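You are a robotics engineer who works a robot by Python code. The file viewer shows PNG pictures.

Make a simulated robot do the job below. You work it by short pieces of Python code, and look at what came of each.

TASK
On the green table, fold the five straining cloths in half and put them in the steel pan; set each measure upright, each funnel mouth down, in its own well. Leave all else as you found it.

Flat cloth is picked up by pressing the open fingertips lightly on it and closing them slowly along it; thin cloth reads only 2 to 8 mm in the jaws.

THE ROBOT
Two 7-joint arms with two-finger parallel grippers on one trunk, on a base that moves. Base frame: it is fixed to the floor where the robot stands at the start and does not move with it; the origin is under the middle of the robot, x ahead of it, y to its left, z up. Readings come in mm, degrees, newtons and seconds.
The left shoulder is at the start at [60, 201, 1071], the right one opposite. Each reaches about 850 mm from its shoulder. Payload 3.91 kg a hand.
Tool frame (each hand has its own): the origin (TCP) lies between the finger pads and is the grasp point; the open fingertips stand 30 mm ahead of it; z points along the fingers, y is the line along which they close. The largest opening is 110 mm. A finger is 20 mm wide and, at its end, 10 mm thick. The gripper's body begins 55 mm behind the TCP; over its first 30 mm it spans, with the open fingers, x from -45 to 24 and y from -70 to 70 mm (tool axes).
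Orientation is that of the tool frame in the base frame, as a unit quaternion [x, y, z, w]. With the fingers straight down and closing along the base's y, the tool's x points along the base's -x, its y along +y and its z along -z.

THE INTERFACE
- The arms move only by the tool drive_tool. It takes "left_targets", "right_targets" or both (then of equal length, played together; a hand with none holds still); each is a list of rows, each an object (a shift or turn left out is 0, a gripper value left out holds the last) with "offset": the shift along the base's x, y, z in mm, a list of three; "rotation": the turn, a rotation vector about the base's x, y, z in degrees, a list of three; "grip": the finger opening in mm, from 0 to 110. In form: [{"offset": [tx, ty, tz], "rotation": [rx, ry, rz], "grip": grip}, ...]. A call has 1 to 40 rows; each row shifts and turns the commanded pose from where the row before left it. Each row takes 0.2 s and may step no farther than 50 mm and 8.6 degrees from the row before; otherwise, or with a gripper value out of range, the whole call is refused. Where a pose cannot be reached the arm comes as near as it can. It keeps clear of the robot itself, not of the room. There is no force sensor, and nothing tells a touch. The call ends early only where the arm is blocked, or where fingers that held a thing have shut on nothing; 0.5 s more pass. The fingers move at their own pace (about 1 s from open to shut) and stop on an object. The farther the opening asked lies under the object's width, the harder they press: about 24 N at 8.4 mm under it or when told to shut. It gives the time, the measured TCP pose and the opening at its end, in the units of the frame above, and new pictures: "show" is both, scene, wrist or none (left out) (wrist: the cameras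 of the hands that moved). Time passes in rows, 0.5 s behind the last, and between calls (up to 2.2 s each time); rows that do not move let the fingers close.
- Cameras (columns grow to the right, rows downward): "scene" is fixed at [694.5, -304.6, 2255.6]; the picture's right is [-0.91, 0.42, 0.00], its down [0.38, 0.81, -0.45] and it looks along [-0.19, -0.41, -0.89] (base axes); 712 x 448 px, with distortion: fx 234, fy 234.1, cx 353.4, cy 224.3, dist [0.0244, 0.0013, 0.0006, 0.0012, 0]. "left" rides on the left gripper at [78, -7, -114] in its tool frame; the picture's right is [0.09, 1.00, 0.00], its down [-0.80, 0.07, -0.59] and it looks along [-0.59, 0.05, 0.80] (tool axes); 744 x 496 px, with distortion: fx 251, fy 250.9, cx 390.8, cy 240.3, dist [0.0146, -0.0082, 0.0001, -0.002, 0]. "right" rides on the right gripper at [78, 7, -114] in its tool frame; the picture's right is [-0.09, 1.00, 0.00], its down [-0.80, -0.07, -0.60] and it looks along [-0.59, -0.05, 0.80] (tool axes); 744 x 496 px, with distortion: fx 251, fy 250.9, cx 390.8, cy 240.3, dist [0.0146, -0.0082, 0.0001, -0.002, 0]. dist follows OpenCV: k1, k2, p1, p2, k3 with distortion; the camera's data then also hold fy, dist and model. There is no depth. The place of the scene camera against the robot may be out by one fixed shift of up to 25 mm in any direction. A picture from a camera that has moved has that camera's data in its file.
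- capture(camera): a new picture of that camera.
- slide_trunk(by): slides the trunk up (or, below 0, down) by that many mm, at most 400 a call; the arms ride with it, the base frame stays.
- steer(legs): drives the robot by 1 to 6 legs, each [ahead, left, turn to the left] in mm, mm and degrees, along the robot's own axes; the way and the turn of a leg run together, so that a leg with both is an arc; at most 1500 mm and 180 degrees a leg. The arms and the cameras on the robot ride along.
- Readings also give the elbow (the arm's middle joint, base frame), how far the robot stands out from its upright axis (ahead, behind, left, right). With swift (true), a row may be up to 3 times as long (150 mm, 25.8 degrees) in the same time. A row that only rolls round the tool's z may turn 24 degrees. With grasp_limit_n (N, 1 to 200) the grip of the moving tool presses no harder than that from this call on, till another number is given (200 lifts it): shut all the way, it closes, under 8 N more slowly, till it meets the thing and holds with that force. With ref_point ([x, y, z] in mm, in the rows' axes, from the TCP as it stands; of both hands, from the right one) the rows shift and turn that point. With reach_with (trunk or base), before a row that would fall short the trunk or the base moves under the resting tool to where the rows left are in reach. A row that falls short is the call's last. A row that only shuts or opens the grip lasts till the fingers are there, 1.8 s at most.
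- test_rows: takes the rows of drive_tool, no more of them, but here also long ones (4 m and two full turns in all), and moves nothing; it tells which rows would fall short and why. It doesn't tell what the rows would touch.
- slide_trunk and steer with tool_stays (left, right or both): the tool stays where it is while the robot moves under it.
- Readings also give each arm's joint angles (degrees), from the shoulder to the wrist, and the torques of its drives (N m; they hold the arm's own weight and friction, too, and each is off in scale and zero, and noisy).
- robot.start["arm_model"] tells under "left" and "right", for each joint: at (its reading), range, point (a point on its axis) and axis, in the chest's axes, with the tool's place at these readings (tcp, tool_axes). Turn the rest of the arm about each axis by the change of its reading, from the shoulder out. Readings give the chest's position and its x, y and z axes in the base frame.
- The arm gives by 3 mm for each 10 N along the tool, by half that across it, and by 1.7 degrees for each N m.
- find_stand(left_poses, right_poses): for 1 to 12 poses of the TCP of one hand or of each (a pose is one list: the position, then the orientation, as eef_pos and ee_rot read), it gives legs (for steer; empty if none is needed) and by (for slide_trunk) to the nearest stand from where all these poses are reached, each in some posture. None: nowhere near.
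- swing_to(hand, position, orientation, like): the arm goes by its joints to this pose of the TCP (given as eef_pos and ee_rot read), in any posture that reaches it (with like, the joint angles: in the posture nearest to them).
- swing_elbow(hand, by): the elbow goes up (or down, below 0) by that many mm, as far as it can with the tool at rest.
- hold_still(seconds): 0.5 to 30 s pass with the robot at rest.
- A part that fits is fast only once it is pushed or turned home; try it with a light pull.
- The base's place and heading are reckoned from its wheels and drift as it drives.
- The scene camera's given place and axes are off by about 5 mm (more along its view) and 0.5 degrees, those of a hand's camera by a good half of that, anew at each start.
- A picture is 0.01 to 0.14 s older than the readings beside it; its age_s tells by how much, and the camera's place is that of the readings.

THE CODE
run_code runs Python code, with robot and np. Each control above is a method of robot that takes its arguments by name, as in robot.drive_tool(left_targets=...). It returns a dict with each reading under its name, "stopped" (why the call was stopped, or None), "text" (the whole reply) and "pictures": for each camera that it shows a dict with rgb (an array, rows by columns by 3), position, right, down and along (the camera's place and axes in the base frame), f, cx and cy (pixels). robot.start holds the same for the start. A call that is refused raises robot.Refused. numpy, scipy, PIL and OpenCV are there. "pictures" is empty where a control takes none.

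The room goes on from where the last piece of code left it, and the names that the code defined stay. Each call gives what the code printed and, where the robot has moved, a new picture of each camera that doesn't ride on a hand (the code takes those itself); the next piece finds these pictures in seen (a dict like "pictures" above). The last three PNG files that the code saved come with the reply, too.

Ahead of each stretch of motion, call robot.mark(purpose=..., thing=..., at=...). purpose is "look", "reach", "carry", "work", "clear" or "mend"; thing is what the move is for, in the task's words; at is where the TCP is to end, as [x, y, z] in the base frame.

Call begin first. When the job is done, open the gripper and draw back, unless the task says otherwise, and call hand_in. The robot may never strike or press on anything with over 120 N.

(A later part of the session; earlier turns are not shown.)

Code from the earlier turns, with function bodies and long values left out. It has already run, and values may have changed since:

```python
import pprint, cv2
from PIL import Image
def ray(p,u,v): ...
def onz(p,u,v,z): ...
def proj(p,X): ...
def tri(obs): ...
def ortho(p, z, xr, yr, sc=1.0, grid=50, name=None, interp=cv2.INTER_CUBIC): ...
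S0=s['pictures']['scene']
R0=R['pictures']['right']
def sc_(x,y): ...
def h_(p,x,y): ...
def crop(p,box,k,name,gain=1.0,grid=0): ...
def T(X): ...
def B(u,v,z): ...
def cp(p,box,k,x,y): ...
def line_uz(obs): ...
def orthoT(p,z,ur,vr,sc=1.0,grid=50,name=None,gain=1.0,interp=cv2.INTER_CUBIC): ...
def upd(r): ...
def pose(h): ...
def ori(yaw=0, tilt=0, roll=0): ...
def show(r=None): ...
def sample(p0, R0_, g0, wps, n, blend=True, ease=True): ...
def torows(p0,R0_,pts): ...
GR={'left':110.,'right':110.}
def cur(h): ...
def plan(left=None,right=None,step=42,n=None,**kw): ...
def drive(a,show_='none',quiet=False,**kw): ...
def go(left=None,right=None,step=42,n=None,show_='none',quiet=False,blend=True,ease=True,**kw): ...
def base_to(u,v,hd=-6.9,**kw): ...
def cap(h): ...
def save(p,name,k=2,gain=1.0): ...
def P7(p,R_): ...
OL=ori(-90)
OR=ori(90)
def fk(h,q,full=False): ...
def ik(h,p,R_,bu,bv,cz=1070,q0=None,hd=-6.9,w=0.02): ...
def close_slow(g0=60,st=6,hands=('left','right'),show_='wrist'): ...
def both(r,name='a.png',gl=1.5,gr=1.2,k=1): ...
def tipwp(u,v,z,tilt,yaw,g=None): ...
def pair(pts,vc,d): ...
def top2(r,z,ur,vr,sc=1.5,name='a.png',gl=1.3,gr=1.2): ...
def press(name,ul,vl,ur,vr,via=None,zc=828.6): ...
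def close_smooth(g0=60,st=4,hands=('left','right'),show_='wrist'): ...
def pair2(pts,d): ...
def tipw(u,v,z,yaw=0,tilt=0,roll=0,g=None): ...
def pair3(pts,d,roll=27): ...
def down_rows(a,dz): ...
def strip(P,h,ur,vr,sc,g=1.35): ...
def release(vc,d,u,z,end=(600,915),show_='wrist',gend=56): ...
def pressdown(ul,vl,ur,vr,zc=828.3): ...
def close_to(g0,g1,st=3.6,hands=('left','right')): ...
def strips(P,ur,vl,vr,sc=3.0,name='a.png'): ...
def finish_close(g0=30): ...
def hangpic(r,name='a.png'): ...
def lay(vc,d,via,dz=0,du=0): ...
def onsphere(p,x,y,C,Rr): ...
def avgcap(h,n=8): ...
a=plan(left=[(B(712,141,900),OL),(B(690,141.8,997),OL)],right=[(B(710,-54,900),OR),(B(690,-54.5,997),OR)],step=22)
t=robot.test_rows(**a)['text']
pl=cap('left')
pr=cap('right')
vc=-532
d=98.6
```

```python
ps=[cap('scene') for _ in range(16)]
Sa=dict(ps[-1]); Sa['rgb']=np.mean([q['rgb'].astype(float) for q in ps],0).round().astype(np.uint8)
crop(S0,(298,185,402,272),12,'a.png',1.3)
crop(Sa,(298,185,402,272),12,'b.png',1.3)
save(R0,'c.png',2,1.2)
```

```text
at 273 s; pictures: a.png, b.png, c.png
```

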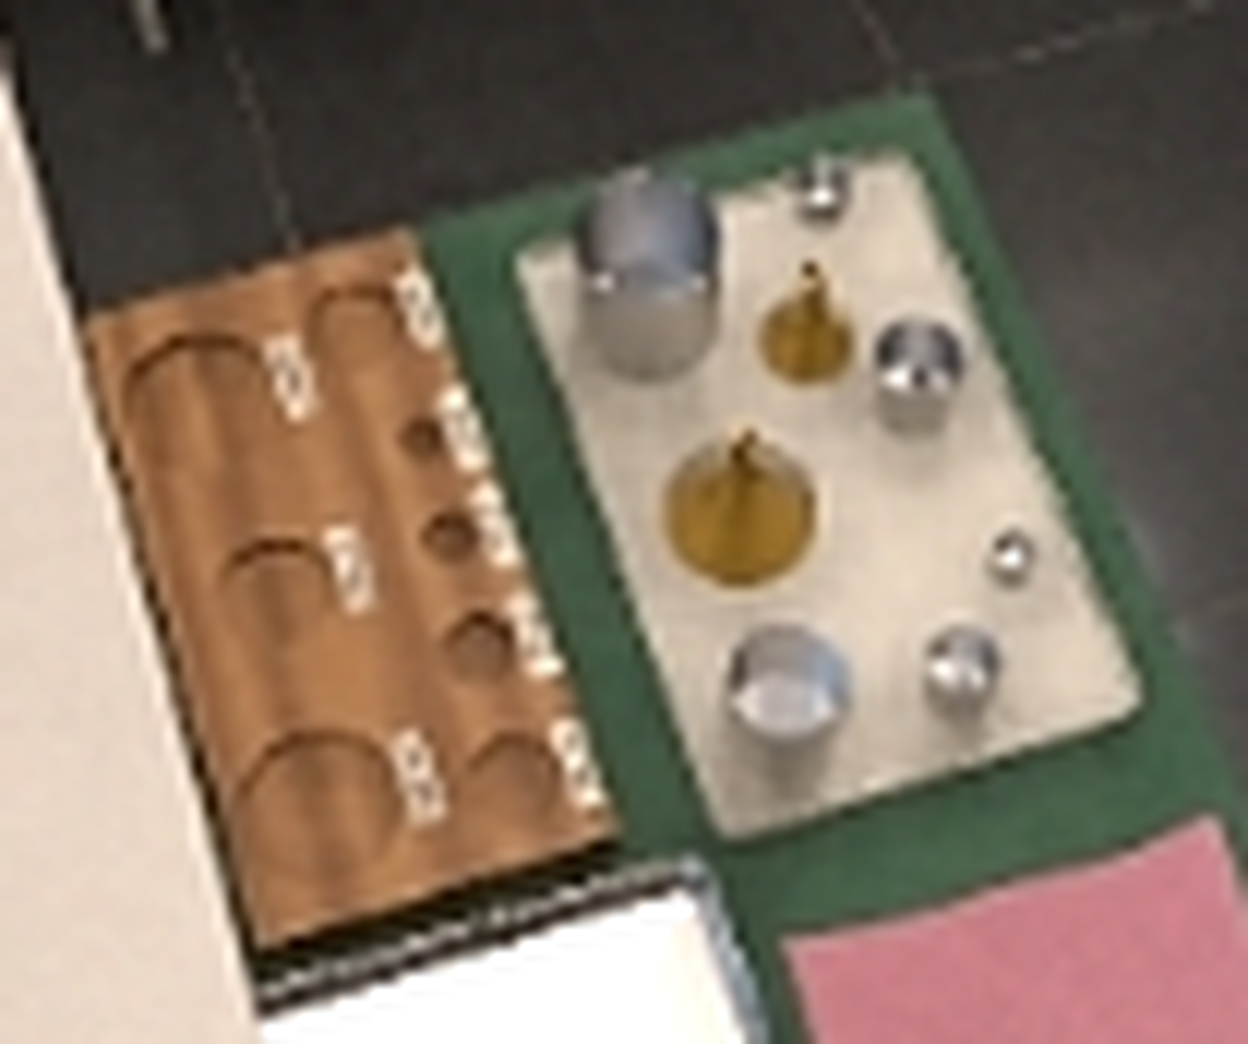

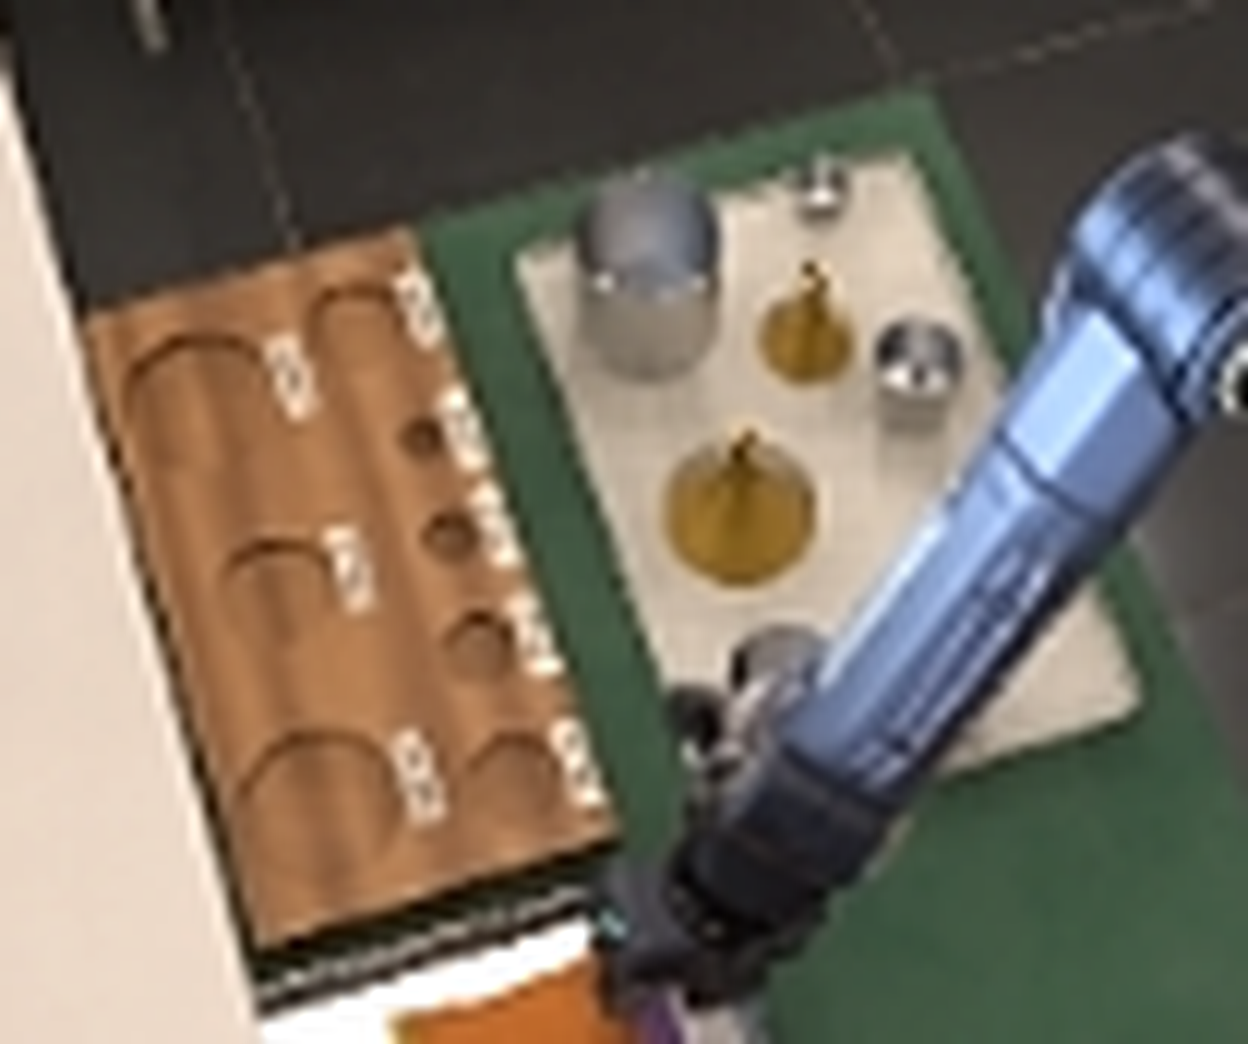

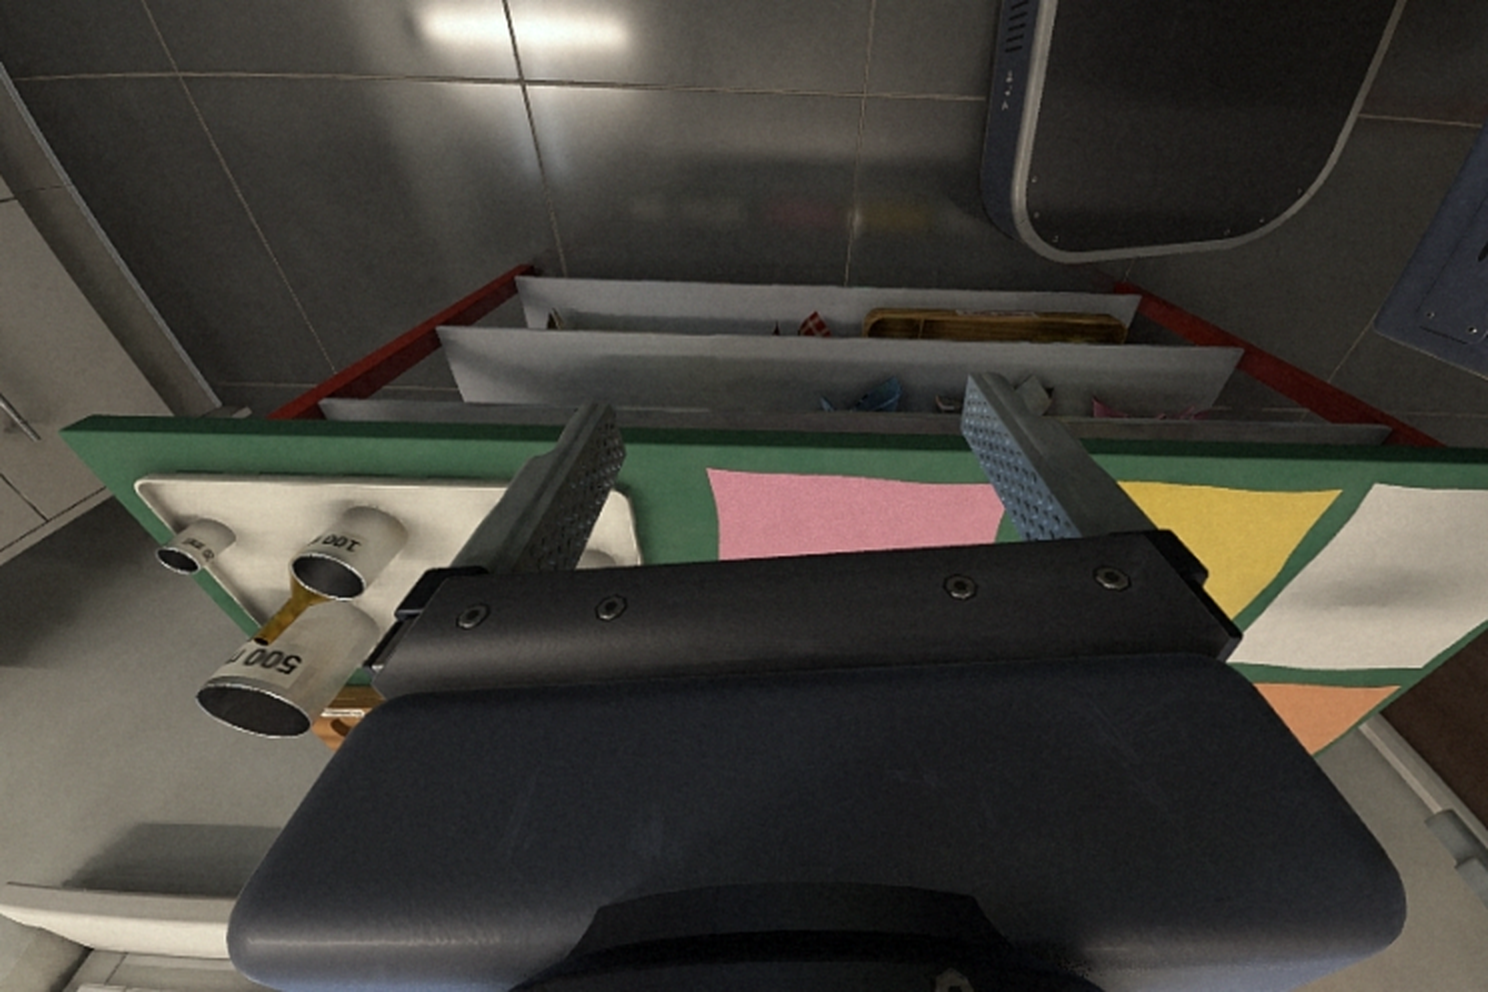

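```python
items={'500':((497,-1020,915),(760,-790,925)),'200':((497,-775,875),(760,-920,885)),'FL':((482,-885,880),(760,-1055,890)),'100':((357,-930,860),(655,-770,870)),'50':((397,-755,850),(655,-852,860)),'20':((367,-1065,840),(655,-923,855)),'10':((347,-805,838),(655,-990,850)),'FS':((407,-980,860),(655,-1070,870))}
q0=[-10,55,0,70,-25,60,20]
for bu,bv in [(35,-720),(35,-760)]:
    print(bu,bv)
    for k,(p,w) in items.items():
        for tl in (0,15):
            print(k,tl,ik('right',B(*p),ori(0,tl),bu,bv,1070,q0),ik('right',B(*w),ori(0,tl),bu,bv,1070,q0))
```

```text
35 -720
500 0 (array([  8.,  32.,  -4., 100., -24.,  47.,   5.]), 0.0, 0.0) (array([-12.,  87.,   3.,   4., -22.,  89.,  12.]), 15.4, 4.5)
500 15 (array([  8.,  26.,  -6., 111., -30.,  26.,  10.]), 0.0, 0.0) (array([-13.,  75.,   1.,  29., -25.,  66.,  19.]), 0.0, 0.0)
200 0 (array([-21.,  49.,  -3.,  98., -25.,  43.,  39.]), 0.0, 0.0) (array([ -0.,  87.,   3.,   4., -23.,  87.,   1.]), 8.1, 2.4)
200 15 (array([-36.,  48., -19., 109., -28.,  21.,  47.]), 0.0, 0.0) (array([  0.,  70.,   1.,  39., -25.,  57.,   8.]), 0.0, 0.0)
FL 0 (array([ -9.,  40.,  -4., 106., -28.,  39.,  28.]), 0.0, 0.0) (array([ 10.,  82.,   3.,   4., -23.,  86., -11.]), 14.8, 4.4)
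FL 15 (array([-23.,  38., -21., 118., -33.,  16.,  36.]), 0.0, 0.0) (array([ 12.,  70.,   4.,  30., -22.,  62.,  -7.]), 0.0, 0.0)
100 0 (array([-11.,  30., -16., 132., -35.,  21.,  31.]), 0.0, 0.0) (array([-14.,  69.,   1.,  53., -23.,  64.,  25.]), 0.0, 0.0)
100 15 (array([  24.,   30.,   22.,  142., -106.,   30.,   95.]), 0.0, 0.0) (array([-18.,  62.,  -5.,  71., -29.,  41.,  34.]), 0.0, 0.0)
50 0 (array([-34.,  48.,  -9., 116., -24.,  28.,  49.]), 0.0, 0.0) (array([ -6.,  65.,   0.,  59., -23.,  61.,  19.]), 0.0, 0.0)
50 15 (array([-57.,  52., -30., 125., -11.,   6.,  45.]), 0.0, 0.0) (array([-10.,  58.,  -5.,  76., -29.,  37.,  27.]), 0.0, 0.0)
20 0 (array([ 19.,  28., -11., 123., -34.,  23.,   3.]), 0.0, 0.0) (array([  1.,  62.,   0.,  61., -23.,  59.,  12.]), 0.0, 0.0)
20 15 (array([ 17.,  26., -19., 132., -40.,  -1.,   5.]), 0.0, 0.0) (array([ -1.,  55.,  -3.,  77., -29.,  35.,  19.]), 0.0, 0.0)
10 0 (array([-37.,  45., -18., 129., -22.,  16.,  45.]), 0.0, 0.0) (array([  7.,  61.,   0.,  59., -24.,  60.,   5.]), 0.0, 0.0)
10 15 (array([   3.,   51.,   31.,  138., -106.,   48.,  121.]), 0.0, 0.0) (array([  8.,  54.,  -1.,  76., -28.,  36.,  10.]), 0.0, 0.0)
FS 0 (array([  2.,  31., -10., 121., -32.,  28.,  18.]), 0.0, 0.0) (array([ 14.,  59.,   1.,  53., -23.,  64.,  -5.]), 0.0, 0.0)
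FS 15 (array([-13.,  31., -30., 132., -31.,   2.,  17.]), 0.0, 0.0) (array([ 17.,  51.,   2.,  71., -25.,  41.,  -1.]), 0.0, 0.0)
35 -760
500 0 (array([  3.,  33.,  -4., 102., -25.,  46.,  12.]), 0.0, 0.0) (array([-15.,  88.,   3.,   4., -22.,  87.,  15.]), 19.6, 5.8)
500 15 (array([  0.,  27.,  -8., 113., -33.,  25.,  19.]), 0.0, 0.0) (array([-16.,  80.,   0.,  22., -25.,  70.,  20.]), 0.0, 0.0)
200 0 (array([-25.,  53.,  -2.,  94., -24.,  44.,  43.]), 0.0, 0.0) (array([ -4.,  88.,   2.,   4., -22.,  87.,   4.]), 8.7, 2.6)
200 15 (array([-40.,  51., -18., 105., -28.,  24.,  52.]), 0.0, 0.0) (array([ -4.,  72.,   1.,  38., -25.,  58.,  12.]), 0.0, 0.0)
FL 0 (array([-14.,  42.,  -4., 105., -27.,  40.,  33.]), 0.0, 0.0) (array([  7.,  83.,   3.,   4., -23.,  87.,  -7.]), 11.5, 3.4)
FL 15 (array([-30.,  41., -22., 116., -31.,  17.,  40.]), 0.0, 0.0) (array([  9.,  69.,   3.,  35., -23.,  60.,  -2.]), 0.0, 0.0)
100 0 (array([-20.,  34., -16., 132., -33.,  21.,  37.]), 0.0, 0.0) (array([-17.,  73.,   1.,  49., -22.,  67.,  28.]), 0.0, 0.0)
100 15 (array([  15.,   34.,   24.,  142., -104.,   35.,  103.]), 0.0, 0.0) (array([-22.,  65.,  -5.,  67., -28.,  43.,  37.]), 0.0, 0.0)
50 0 (array([-38.,  51.,  -7., 112., -22.,  30.,  53.]), 0.0, 0.0) (array([-10.,  67.,   0.,  57., -23.,  62.,  22.]), 0.0, 0.0)
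50 15 (array([-60.,  55., -28., 120., -12.,  11.,  52.]), 0.0, 0.0) (array([-14.,  60.,  -5.,  74., -29.,  38.,  31.]), 0.0, 0.0)
20 0 (array([ 10.,  30., -13., 126., -36.,  21.,  12.]), 0.0, 0.0) (array([ -3.,  64.,   0.,  60., -24.,  60.,  16.]), 0.0, 0.0)
20 15 (array([  1.,  30., -30., 136., -32.,  -5.,   6.]), 0.0, 0.0) (array([ -6.,  57.,  -4.,  77., -29.,  36.,  24.]), 0.0, 0.0)
10 0 (array([-41.,  48., -15., 126., -20.,  18.,  49.]), 0.0, 0.0) (array([  3.,  62.,  -0.,  60., -23.,  59.,   9.]), 0.0, 0.0)
10 15 (array([  -9.,   52.,   26.,  134., -100.,   45.,  124.]), 0.0, 0.0) (array([  3.,  55.,  -3.,  77., -29.,  35.,  16.]), 0.0, 0.0)
FS 0 (array([ -5.,  33., -10., 122., -33.,  27.,  26.]), 0.0, 0.0) (array([ 10.,  59.,   0.,  57., -22.,  63.,  -0.]), 0.0, 0.0)
FS 15 (array([  4.,  30.,  -1., 133., -91.,  17.,  80.]), 0.0, 0.0) (array([ 12.,  51.,   1.,  74., -27.,  39.,   4.]), 0.0, 0.0)
at 273 s; pictures: none, as the robot has not moved
```

```python
robot.mark(purpose='clear',thing='orange straining cloth',at=[float(x) for x in B(485,-585,1040)])
L=[tipwp(630,vc+d,851,24,-90,24),tipwp(616,vc+d+3,890,16,-90,40),tipwp(598,vc+d+30,935,6,-90,52),tipwp(570,-345,965,0,-90,56)]
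Rr=[tipwp(630,vc-d,851,24,90,24),tipwp(616,vc-d,890,16,90,40),tipwp(575,vc-d+10,950,8,60,66),tipwp(488,-585,1010,5,0,96)]
def rows_ok(a):
    mx=max(np.linalg.norm(x.get('offset',[0,0,0])) for k in a for x in a[k]); mr=max(np.linalg.norm(x.get('rotation',[0,0,0])) for k in a for x in a[k])
    return round(mx,1),round(mr,1),len(list(a.values())[0])
a=plan(left=L,right=Rr,step=30)
print(rows_ok(a))
for k in a:
    print(k,[(np.round(T(np.array(x['offset'])),0).tolist(),round(float(np.linalg.norm(x['rotation'])),1),x['grip']) for x in a[k]])
```

```text
(np.float64(26.5), np.float64(5.1), 21)
left_targets [([-4.0, 0.0, 4.0], 0.3, 6.7), ([-5.0, 0.0, 8.0], 0.5, 17.8), ([-3.0, 0.0, 8.0], 1.0, 25.5), ([-4.0, 0.0, 8.0], 1.7, 28.8), ([-3.0, 1.0, 8.0], 1.7, 32.2), ([-2.0, 1.0, 8.0], 1.7, 35.6), ([-2.0, 2.0, 8.0], 1.7, 38.9), ([-2.0, 3.0, 8.0], 1.7, 41.4), ([-2.0, 3.0, 8.0], 1.7, 43.4), ([-2.0, 4.0, 8.0], 1.7, 45.4), ([-2.0, 5.0, 8.0], 1.7, 47.4), ([-2.0, 5.0, 7.0], 1.7, 49.5), ([-3.0, 6.0, 6.0], 1.7, 51.5), ([-3.0, 6.0, 6.0], 1.0, 52.4), ([-3.0, 7.0, 5.0], 0.8, 53.0), ([-3.0, 8.0, 5.0], 0.8, 53.5), ([-4.0, 8.0, 4.0], 0.8, 54.1), ([-4.0, 8.0, 4.0], 0.8, 54.6), ([-4.0, 8.0, 4.0], 0.8, 55.2), ([-4.0, 8.0, 4.0], 0.8, 55.7), ([-2.0, 4.0, 2.0], 0.4, 56.0)]
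right_targets [([-10.0, -0.0, 14.0], 0.8, 20.3), ([-9.0, 0.0, 25.0], 4.7, 33.1), ([-6.0, 1.0, 19.0], 4.2, 41.4), ([-6.0, 2.0, 12.0], 5.1, 45.7), ([-6.0, 2.0, 10.0], 5.1, 50.0), ([-6.0, 2.0, 10.0], 5.1, 54.3), ([-6.0, 2.0, 10.0], 5.1, 58.6), ([-6.0, 2.0, 10.0], 5.1, 62.9), ([-6.0, 2.0, 8.0], 5.1, 66.7), ([-7.0, 3.0, 6.0], 5.1, 69.3), ([-7.0, 3.0, 5.0], 5.1, 71.8), ([-7.0, 3.0, 5.0], 5.1, 74.4), ([-7.0, 3.0, 5.0], 5.1, 76.9), ([-7.0, 3.0, 5.0], 5.1, 79.5), ([-7.0, 3.0, 5.0], 5.1, 82.1), ([-7.0, 3.0, 5.0], 5.1, 84.6), ([-7.0, 3.0, 5.0], 5.1, 87.2), ([-7.0, 3.0, 5.0], 5.1, 89.7), ([-7.0, 3.0, 5.0], 5.1, 92.3), ([-7.0, 3.0, 5.0], 5.1, 94.8), ([-3.0, 1.0, 2.0], 2.3, 96.0)]
at 273 s; pictures: none, as the robot has not moved
```

```python
def chain(h,segs,start=None):
    # segs: list of (wps,n,ease)
    p,R_=cur(h) if start is None else start[:2]; g=GR[h] if start is None else start[2]
    p0,R00=p,R_; S=[]
    for wps,n,ease in segs:
        s=sample(p,R_,g,wps,n,ease=ease); S+=s; p,R_,g=s[-1]
    return torows(p0,R00,S)
a={'left_targets':chain('left',[(L[:2],4,False),(L[2:],14,False)]),'right_targets':chain('right',[(Rr[:2],4,False),(Rr[2:],14,False)])}
for k in a:
    for row in a[k]: row['grip']=max(row['grip'],18.0)
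    a[k]=[{'grip':18.0}]+a[k]
print(rows_ok(a))
t=robot.test_rows(**a)['text']; print(t)
if 'every' in t:
    r=drive(a,'wrist')
    V1=r['pictures']
    top2(r,818,(560,870),(-720,-340),2.0,'c.png')
    Image.fromarray(cv2.resize(np.clip(V1['right']['rgb'][::-1,::-1].astype(float)*1.25,0,255).astype(np.uint8),None,fx=2,fy=2,interpolation=cv2.INTER_CUBIC)).save('a.png')
```

```text
(np.float64(16.3), np.float64(6.5), 19)
every row is in reach
t 277.3 stopped None base [-23.7, -537.0, -6.3] chest z 1071.4
  left [ 569.4 -345.8  995.4] grip 54.0 z [ 0.004  0.002 -1.   ] x [0.004 1.    0.002] q [-0.4, 36.9, 10.7, 83.4, -29.0, 66.2, -68.5] tq [-5.79, -14.53, 2.56, -5.54, -0.03, 0.06, 0.1] elb [ 300.1 -240.7 1326. ]
  right [ 485.3 -585.5 1040.1] grip 95.8 z [ 0.092 -0.001 -0.996] x [-0.996  0.002 -0.092] q [-42.6, 29.7, -18.9, 97.7, -13.2, 58.5, 32.9] tq [-3.2, -10.0, 0.98, -5.96, 0.01, 0.02, 0.0] elb [ 225.4 -730.2 1386. ]
at 277 s; pictures: scene, c.png, a.png
```

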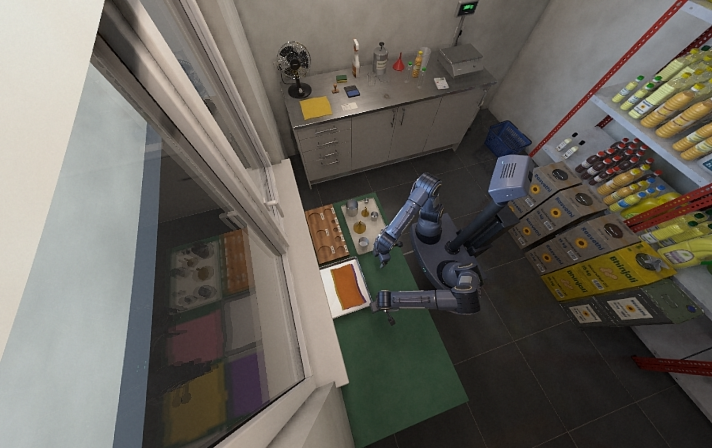

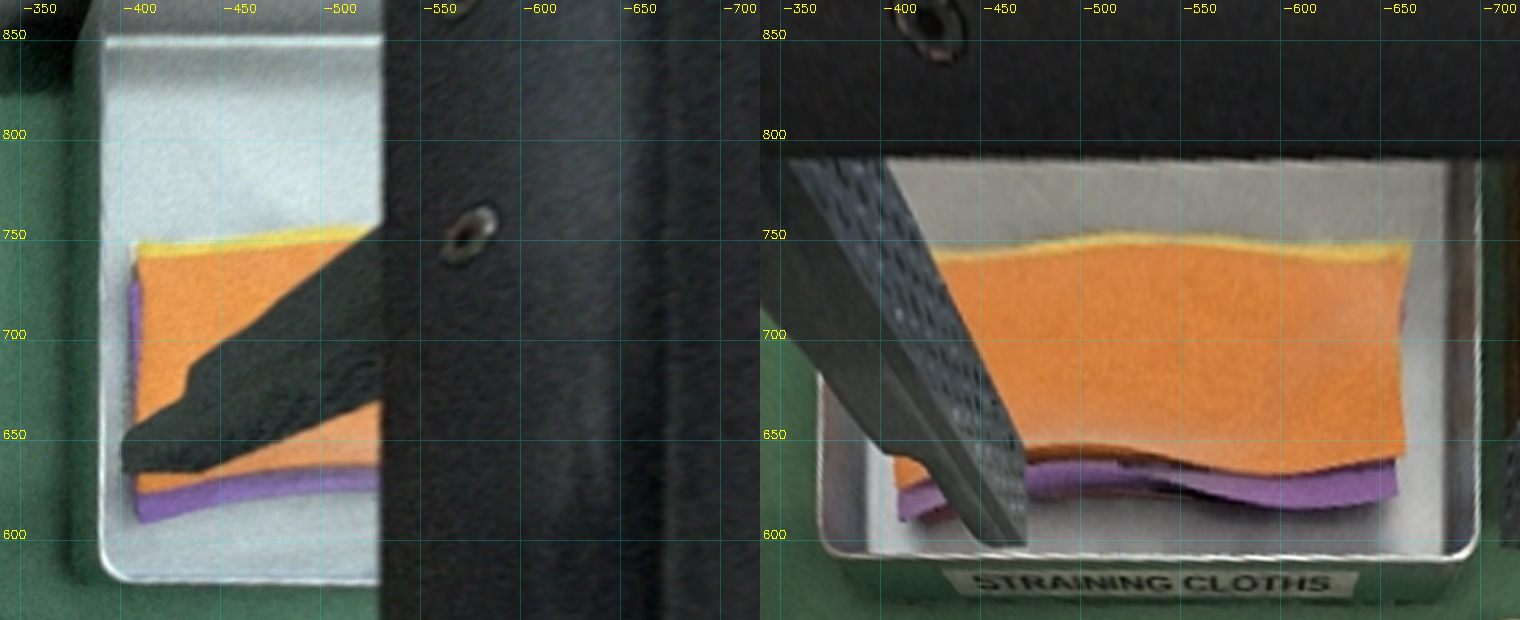

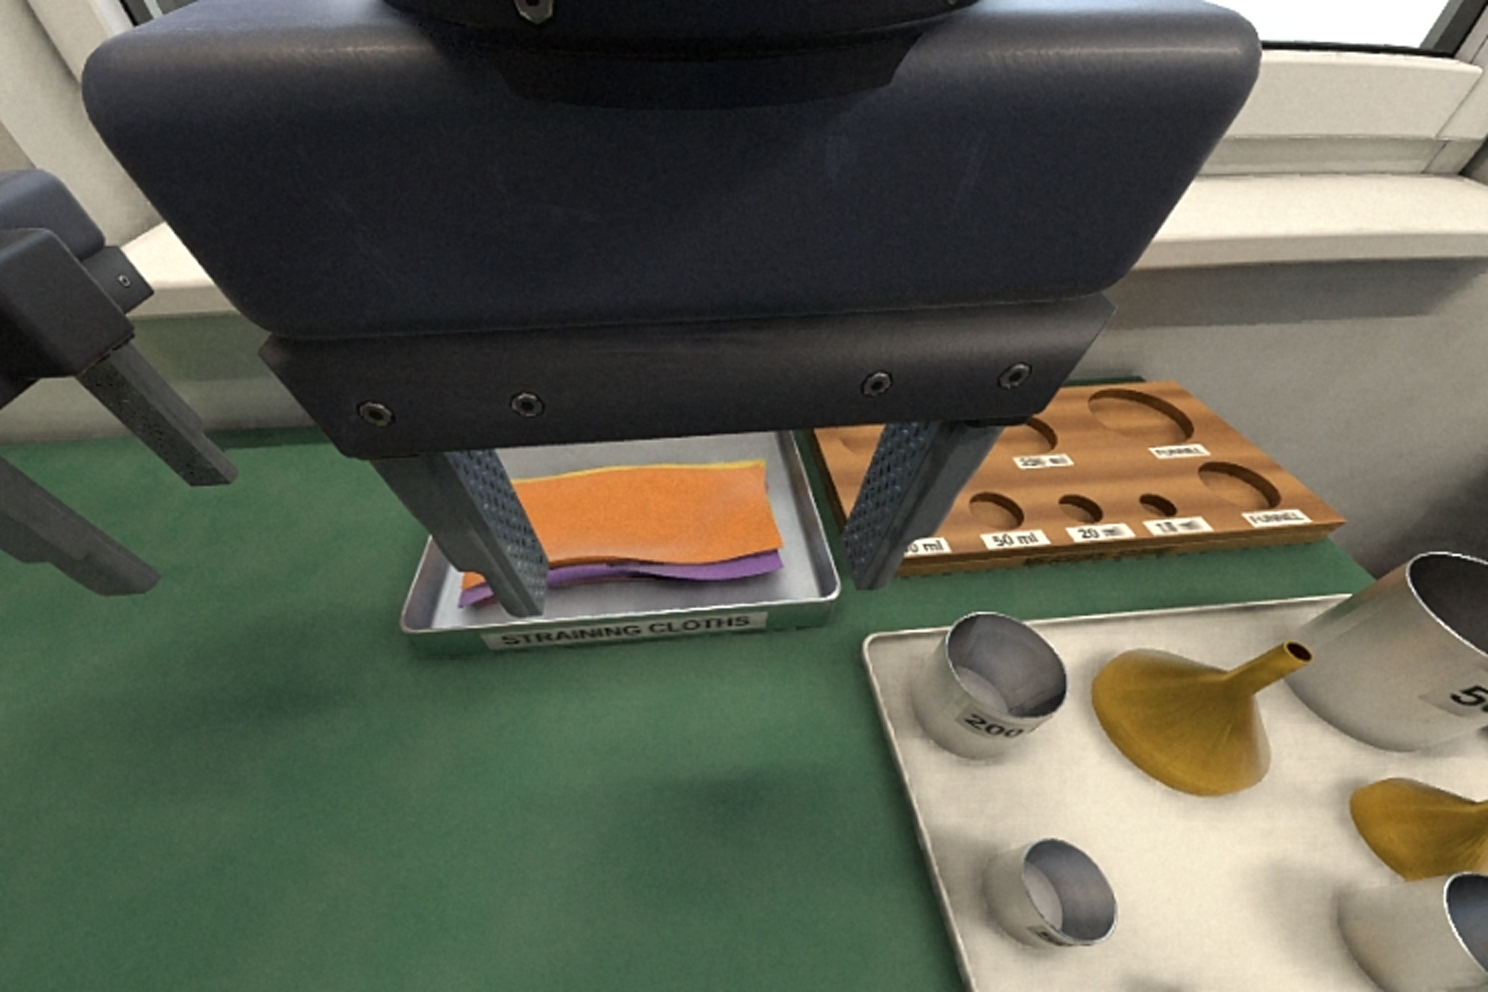

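```python
V1r=avgcap('right',6); V1l=avgcap('left',6)
def flipcrop(p,box,k,name,gain=1.25):
    # box in flipped-picture coordinates
    im=p['rgb'][::-1,::-1]; x0,y0,x1,y1=box
    c=cv2.resize(np.ascontiguousarray(im[y0:y1,x0:x1]).astype(np.float32),None,fx=k,fy=k,interpolation=cv2.INTER_CUBIC)
    c=np.clip(c*gain,0,255).astype(np.uint8)
    if name: Image.fromarray(c).save(name)
    return c
flipcrop(V1r,(195,205,430,330),6,'a.png')
crop(V1l,(330,170,560,290),6,'b.png',1.4)
flipcrop(V1r,(400,180,690,300),5,'c.png')
```

```text
at 277 s; pictures: a.png, b.png, c.png
```

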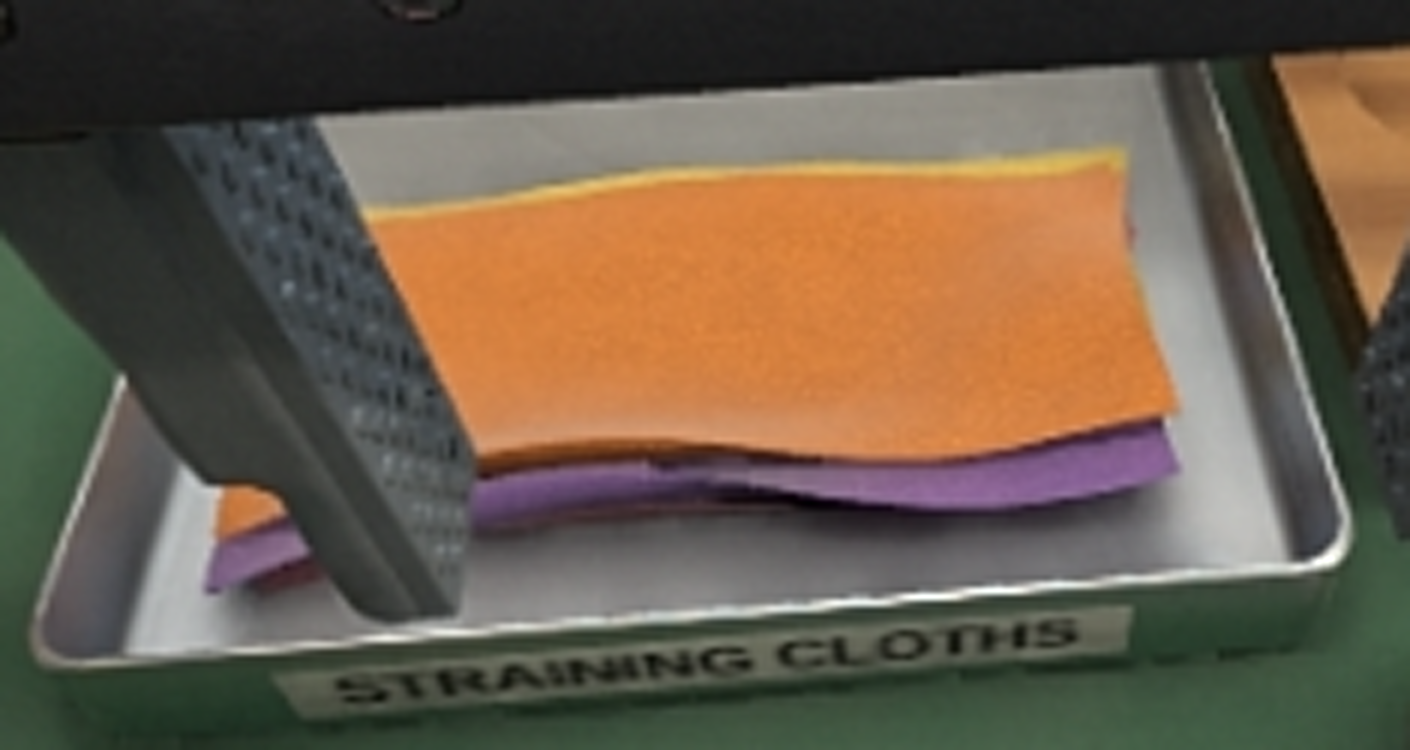

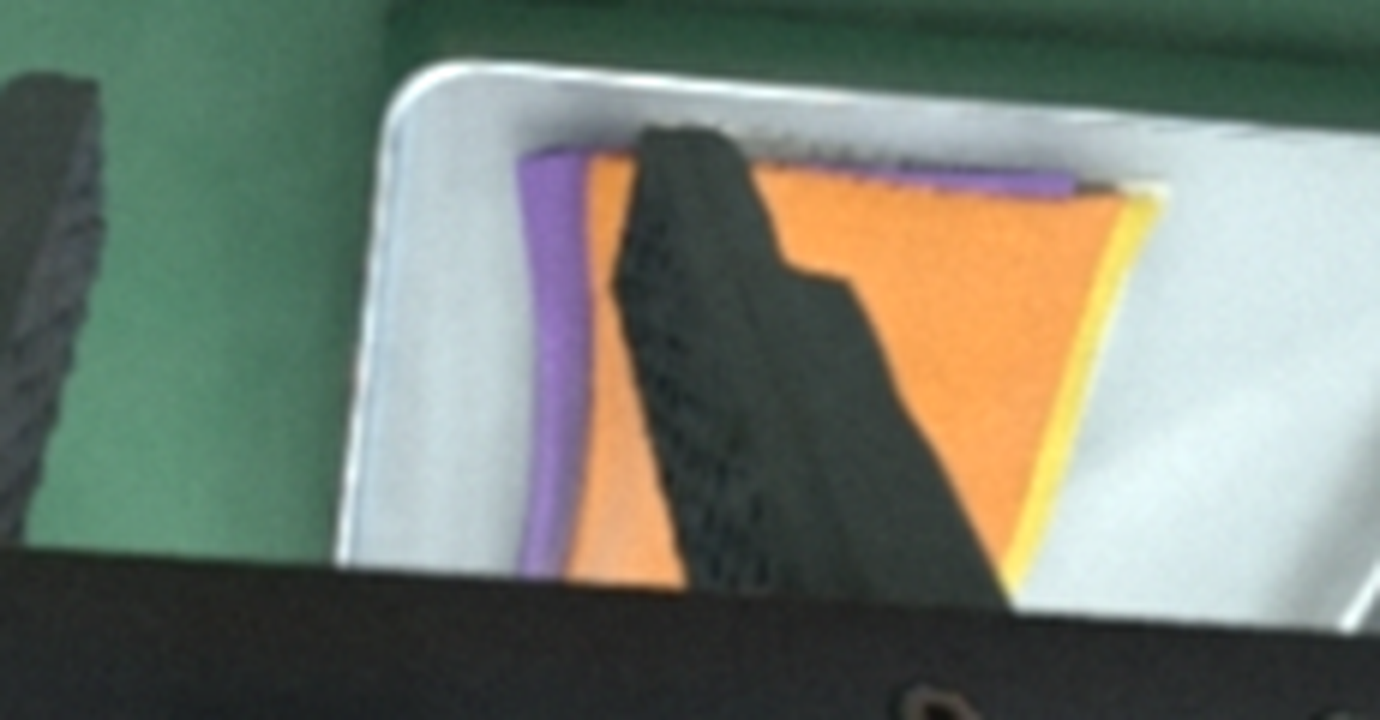

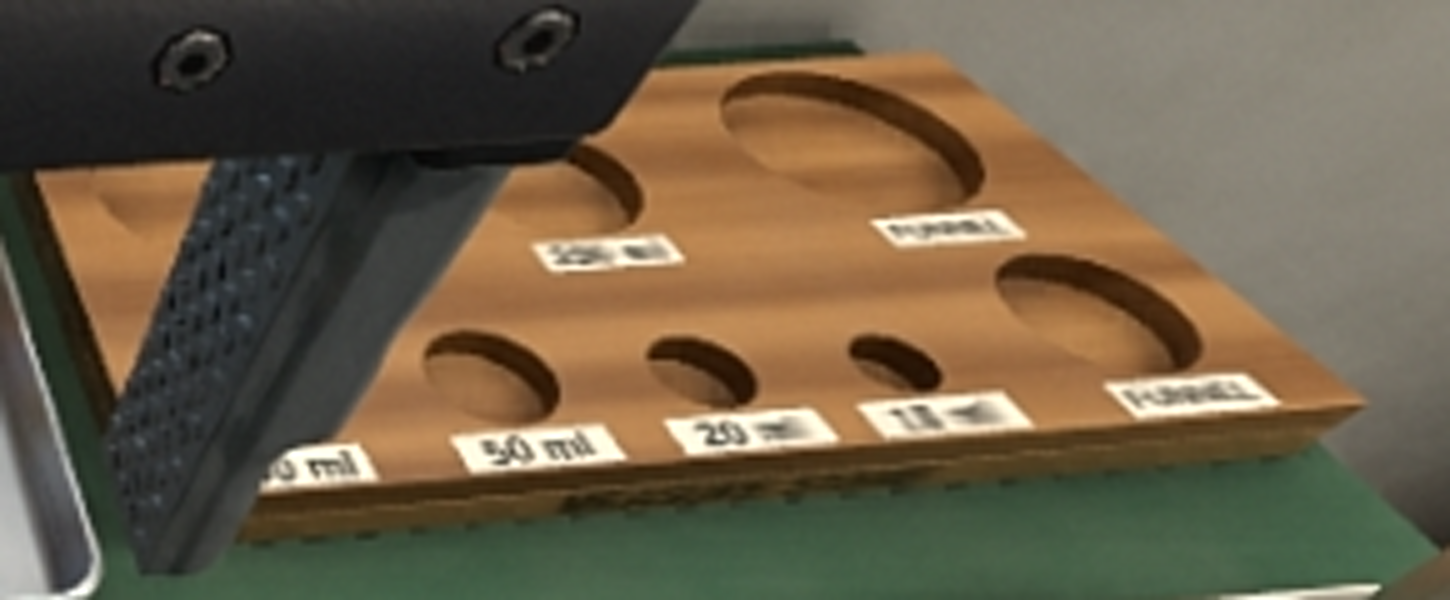

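```python
for xy in [(495,208),(507,229),(527,252),(548,289),(420,160),(310,190)]:
    print(xy,T(onz(S0,*xy,0)))
robot.mark(purpose='reach',thing='200 ml measure',at=[float(x) for x in B(497,-775,875)])
r=base_to(38,-730)
V2r=avgcap('right',6); V2l=avgcap('left',4)
flipcrop(V2r,(0,0,744,496),2,'a.png')
```

```text
(495, 208) [-1183.6 -1012.6     0. ]
(507, 229) [-1155.   -750.3     0. ]
(527, 252) [-1189.7  -469.5     0. ]
(548, 289) [-1140.4  -103.8     0. ]
(420, 160) [ -700.1 -1904.9     0. ]
(310, 190) [  712.7 -1890.6     0. ]
t 279.2 stopped None base [-50.1, -729.4, -6.8] chest z 1071.4
  left [ 568.9 -544.1  994.9] grip 54.0 z [ 0.004  0.002 -1.   ] x [0.014 1.    0.002] q [-0.3, 36.9, 10.6, 83.4, -29.0, 66.2, -68.5] tq [-5.33, -15.25, 2.8, -5.0, 0.02, -0.03, 0.07] elb [ 300.6 -436.  1326. ]
  right [ 482.  -783.4 1039.8] grip 95.8 z [ 0.092 -0.001 -0.996] x [-0.996  0.01  -0.092] q [-42.5, 29.7, -18.8, 97.6, -13.2, 58.5, 32.7] tq [-3.81, -10.96, 0.57, -5.44, 0.0, -0.07, 0.06] elb [ 220.7 -925.2 1386. ]
at 279 s; pictures: scene, a.png
```

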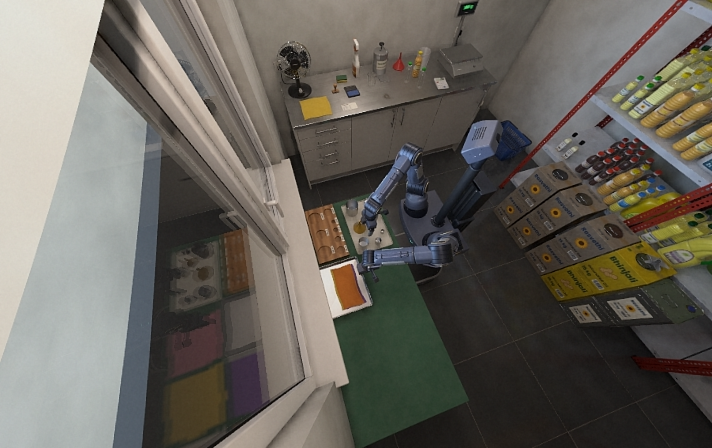

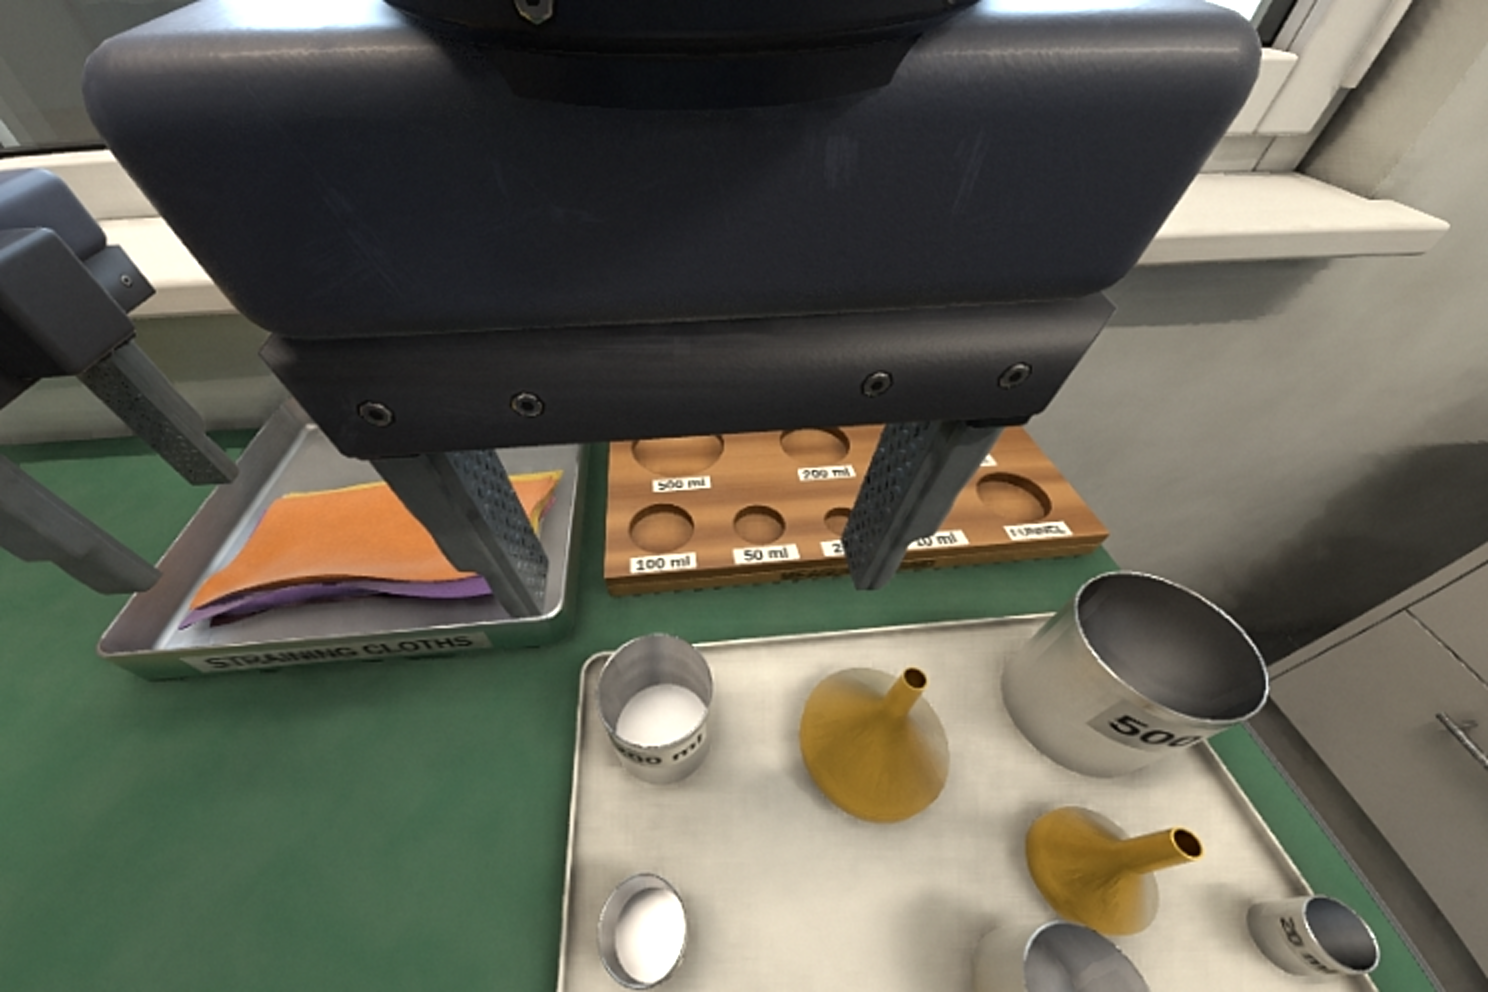

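```python
def F(p,X,Y,k=2,box=(0,0)):
    xf=(X+0.5)/k-0.5+box[0]; yf=(Y+0.5)/k-0.5+box[1]
    return (p,743-xf,495-yf)
def triT(*obs):
    o=tri(list(obs)); return o
print('rack corner',triT(F(V1r,1347,521),F(V2r,1109,535)))
print('FL stem',triT(F(V1r,1299,652),F(V2r,914,678)))
print('tray corner',triT(F(V1r,868,637),F(V2r,587,659)))
print('pan corner',triT(F(V1r,836,596),F(V2r,562,612)))
print('yellow corner',triT(F(V1r,766,461),F(V2r,563,470)))
flipcrop(V2r,(290,200,570,305),5,'a.png')
flipcrop(V2r,(280,275,700,496),3.5,'b.png')
```

```text
rack corner (array([  476.23781643, -1182.64934862,   830.37795566]), [0.6, 0.6])
FL stem (array([ 376.7364825 , -938.12717915,  904.74068223]), [0.2, 0.2])
tray corner (array([ 467.66101585, -768.60767158,  818.0235581 ]), [0.4, 0.4])
pan corner (array([ 499.70672229, -755.06442763,  829.6983692 ]), [1.2, 1.2])
yellow corner (array([ 674.44091221, -756.50595316,  806.46893785]), [1.4, 1.4])
at 279 s; pictures: a.png, b.png
```

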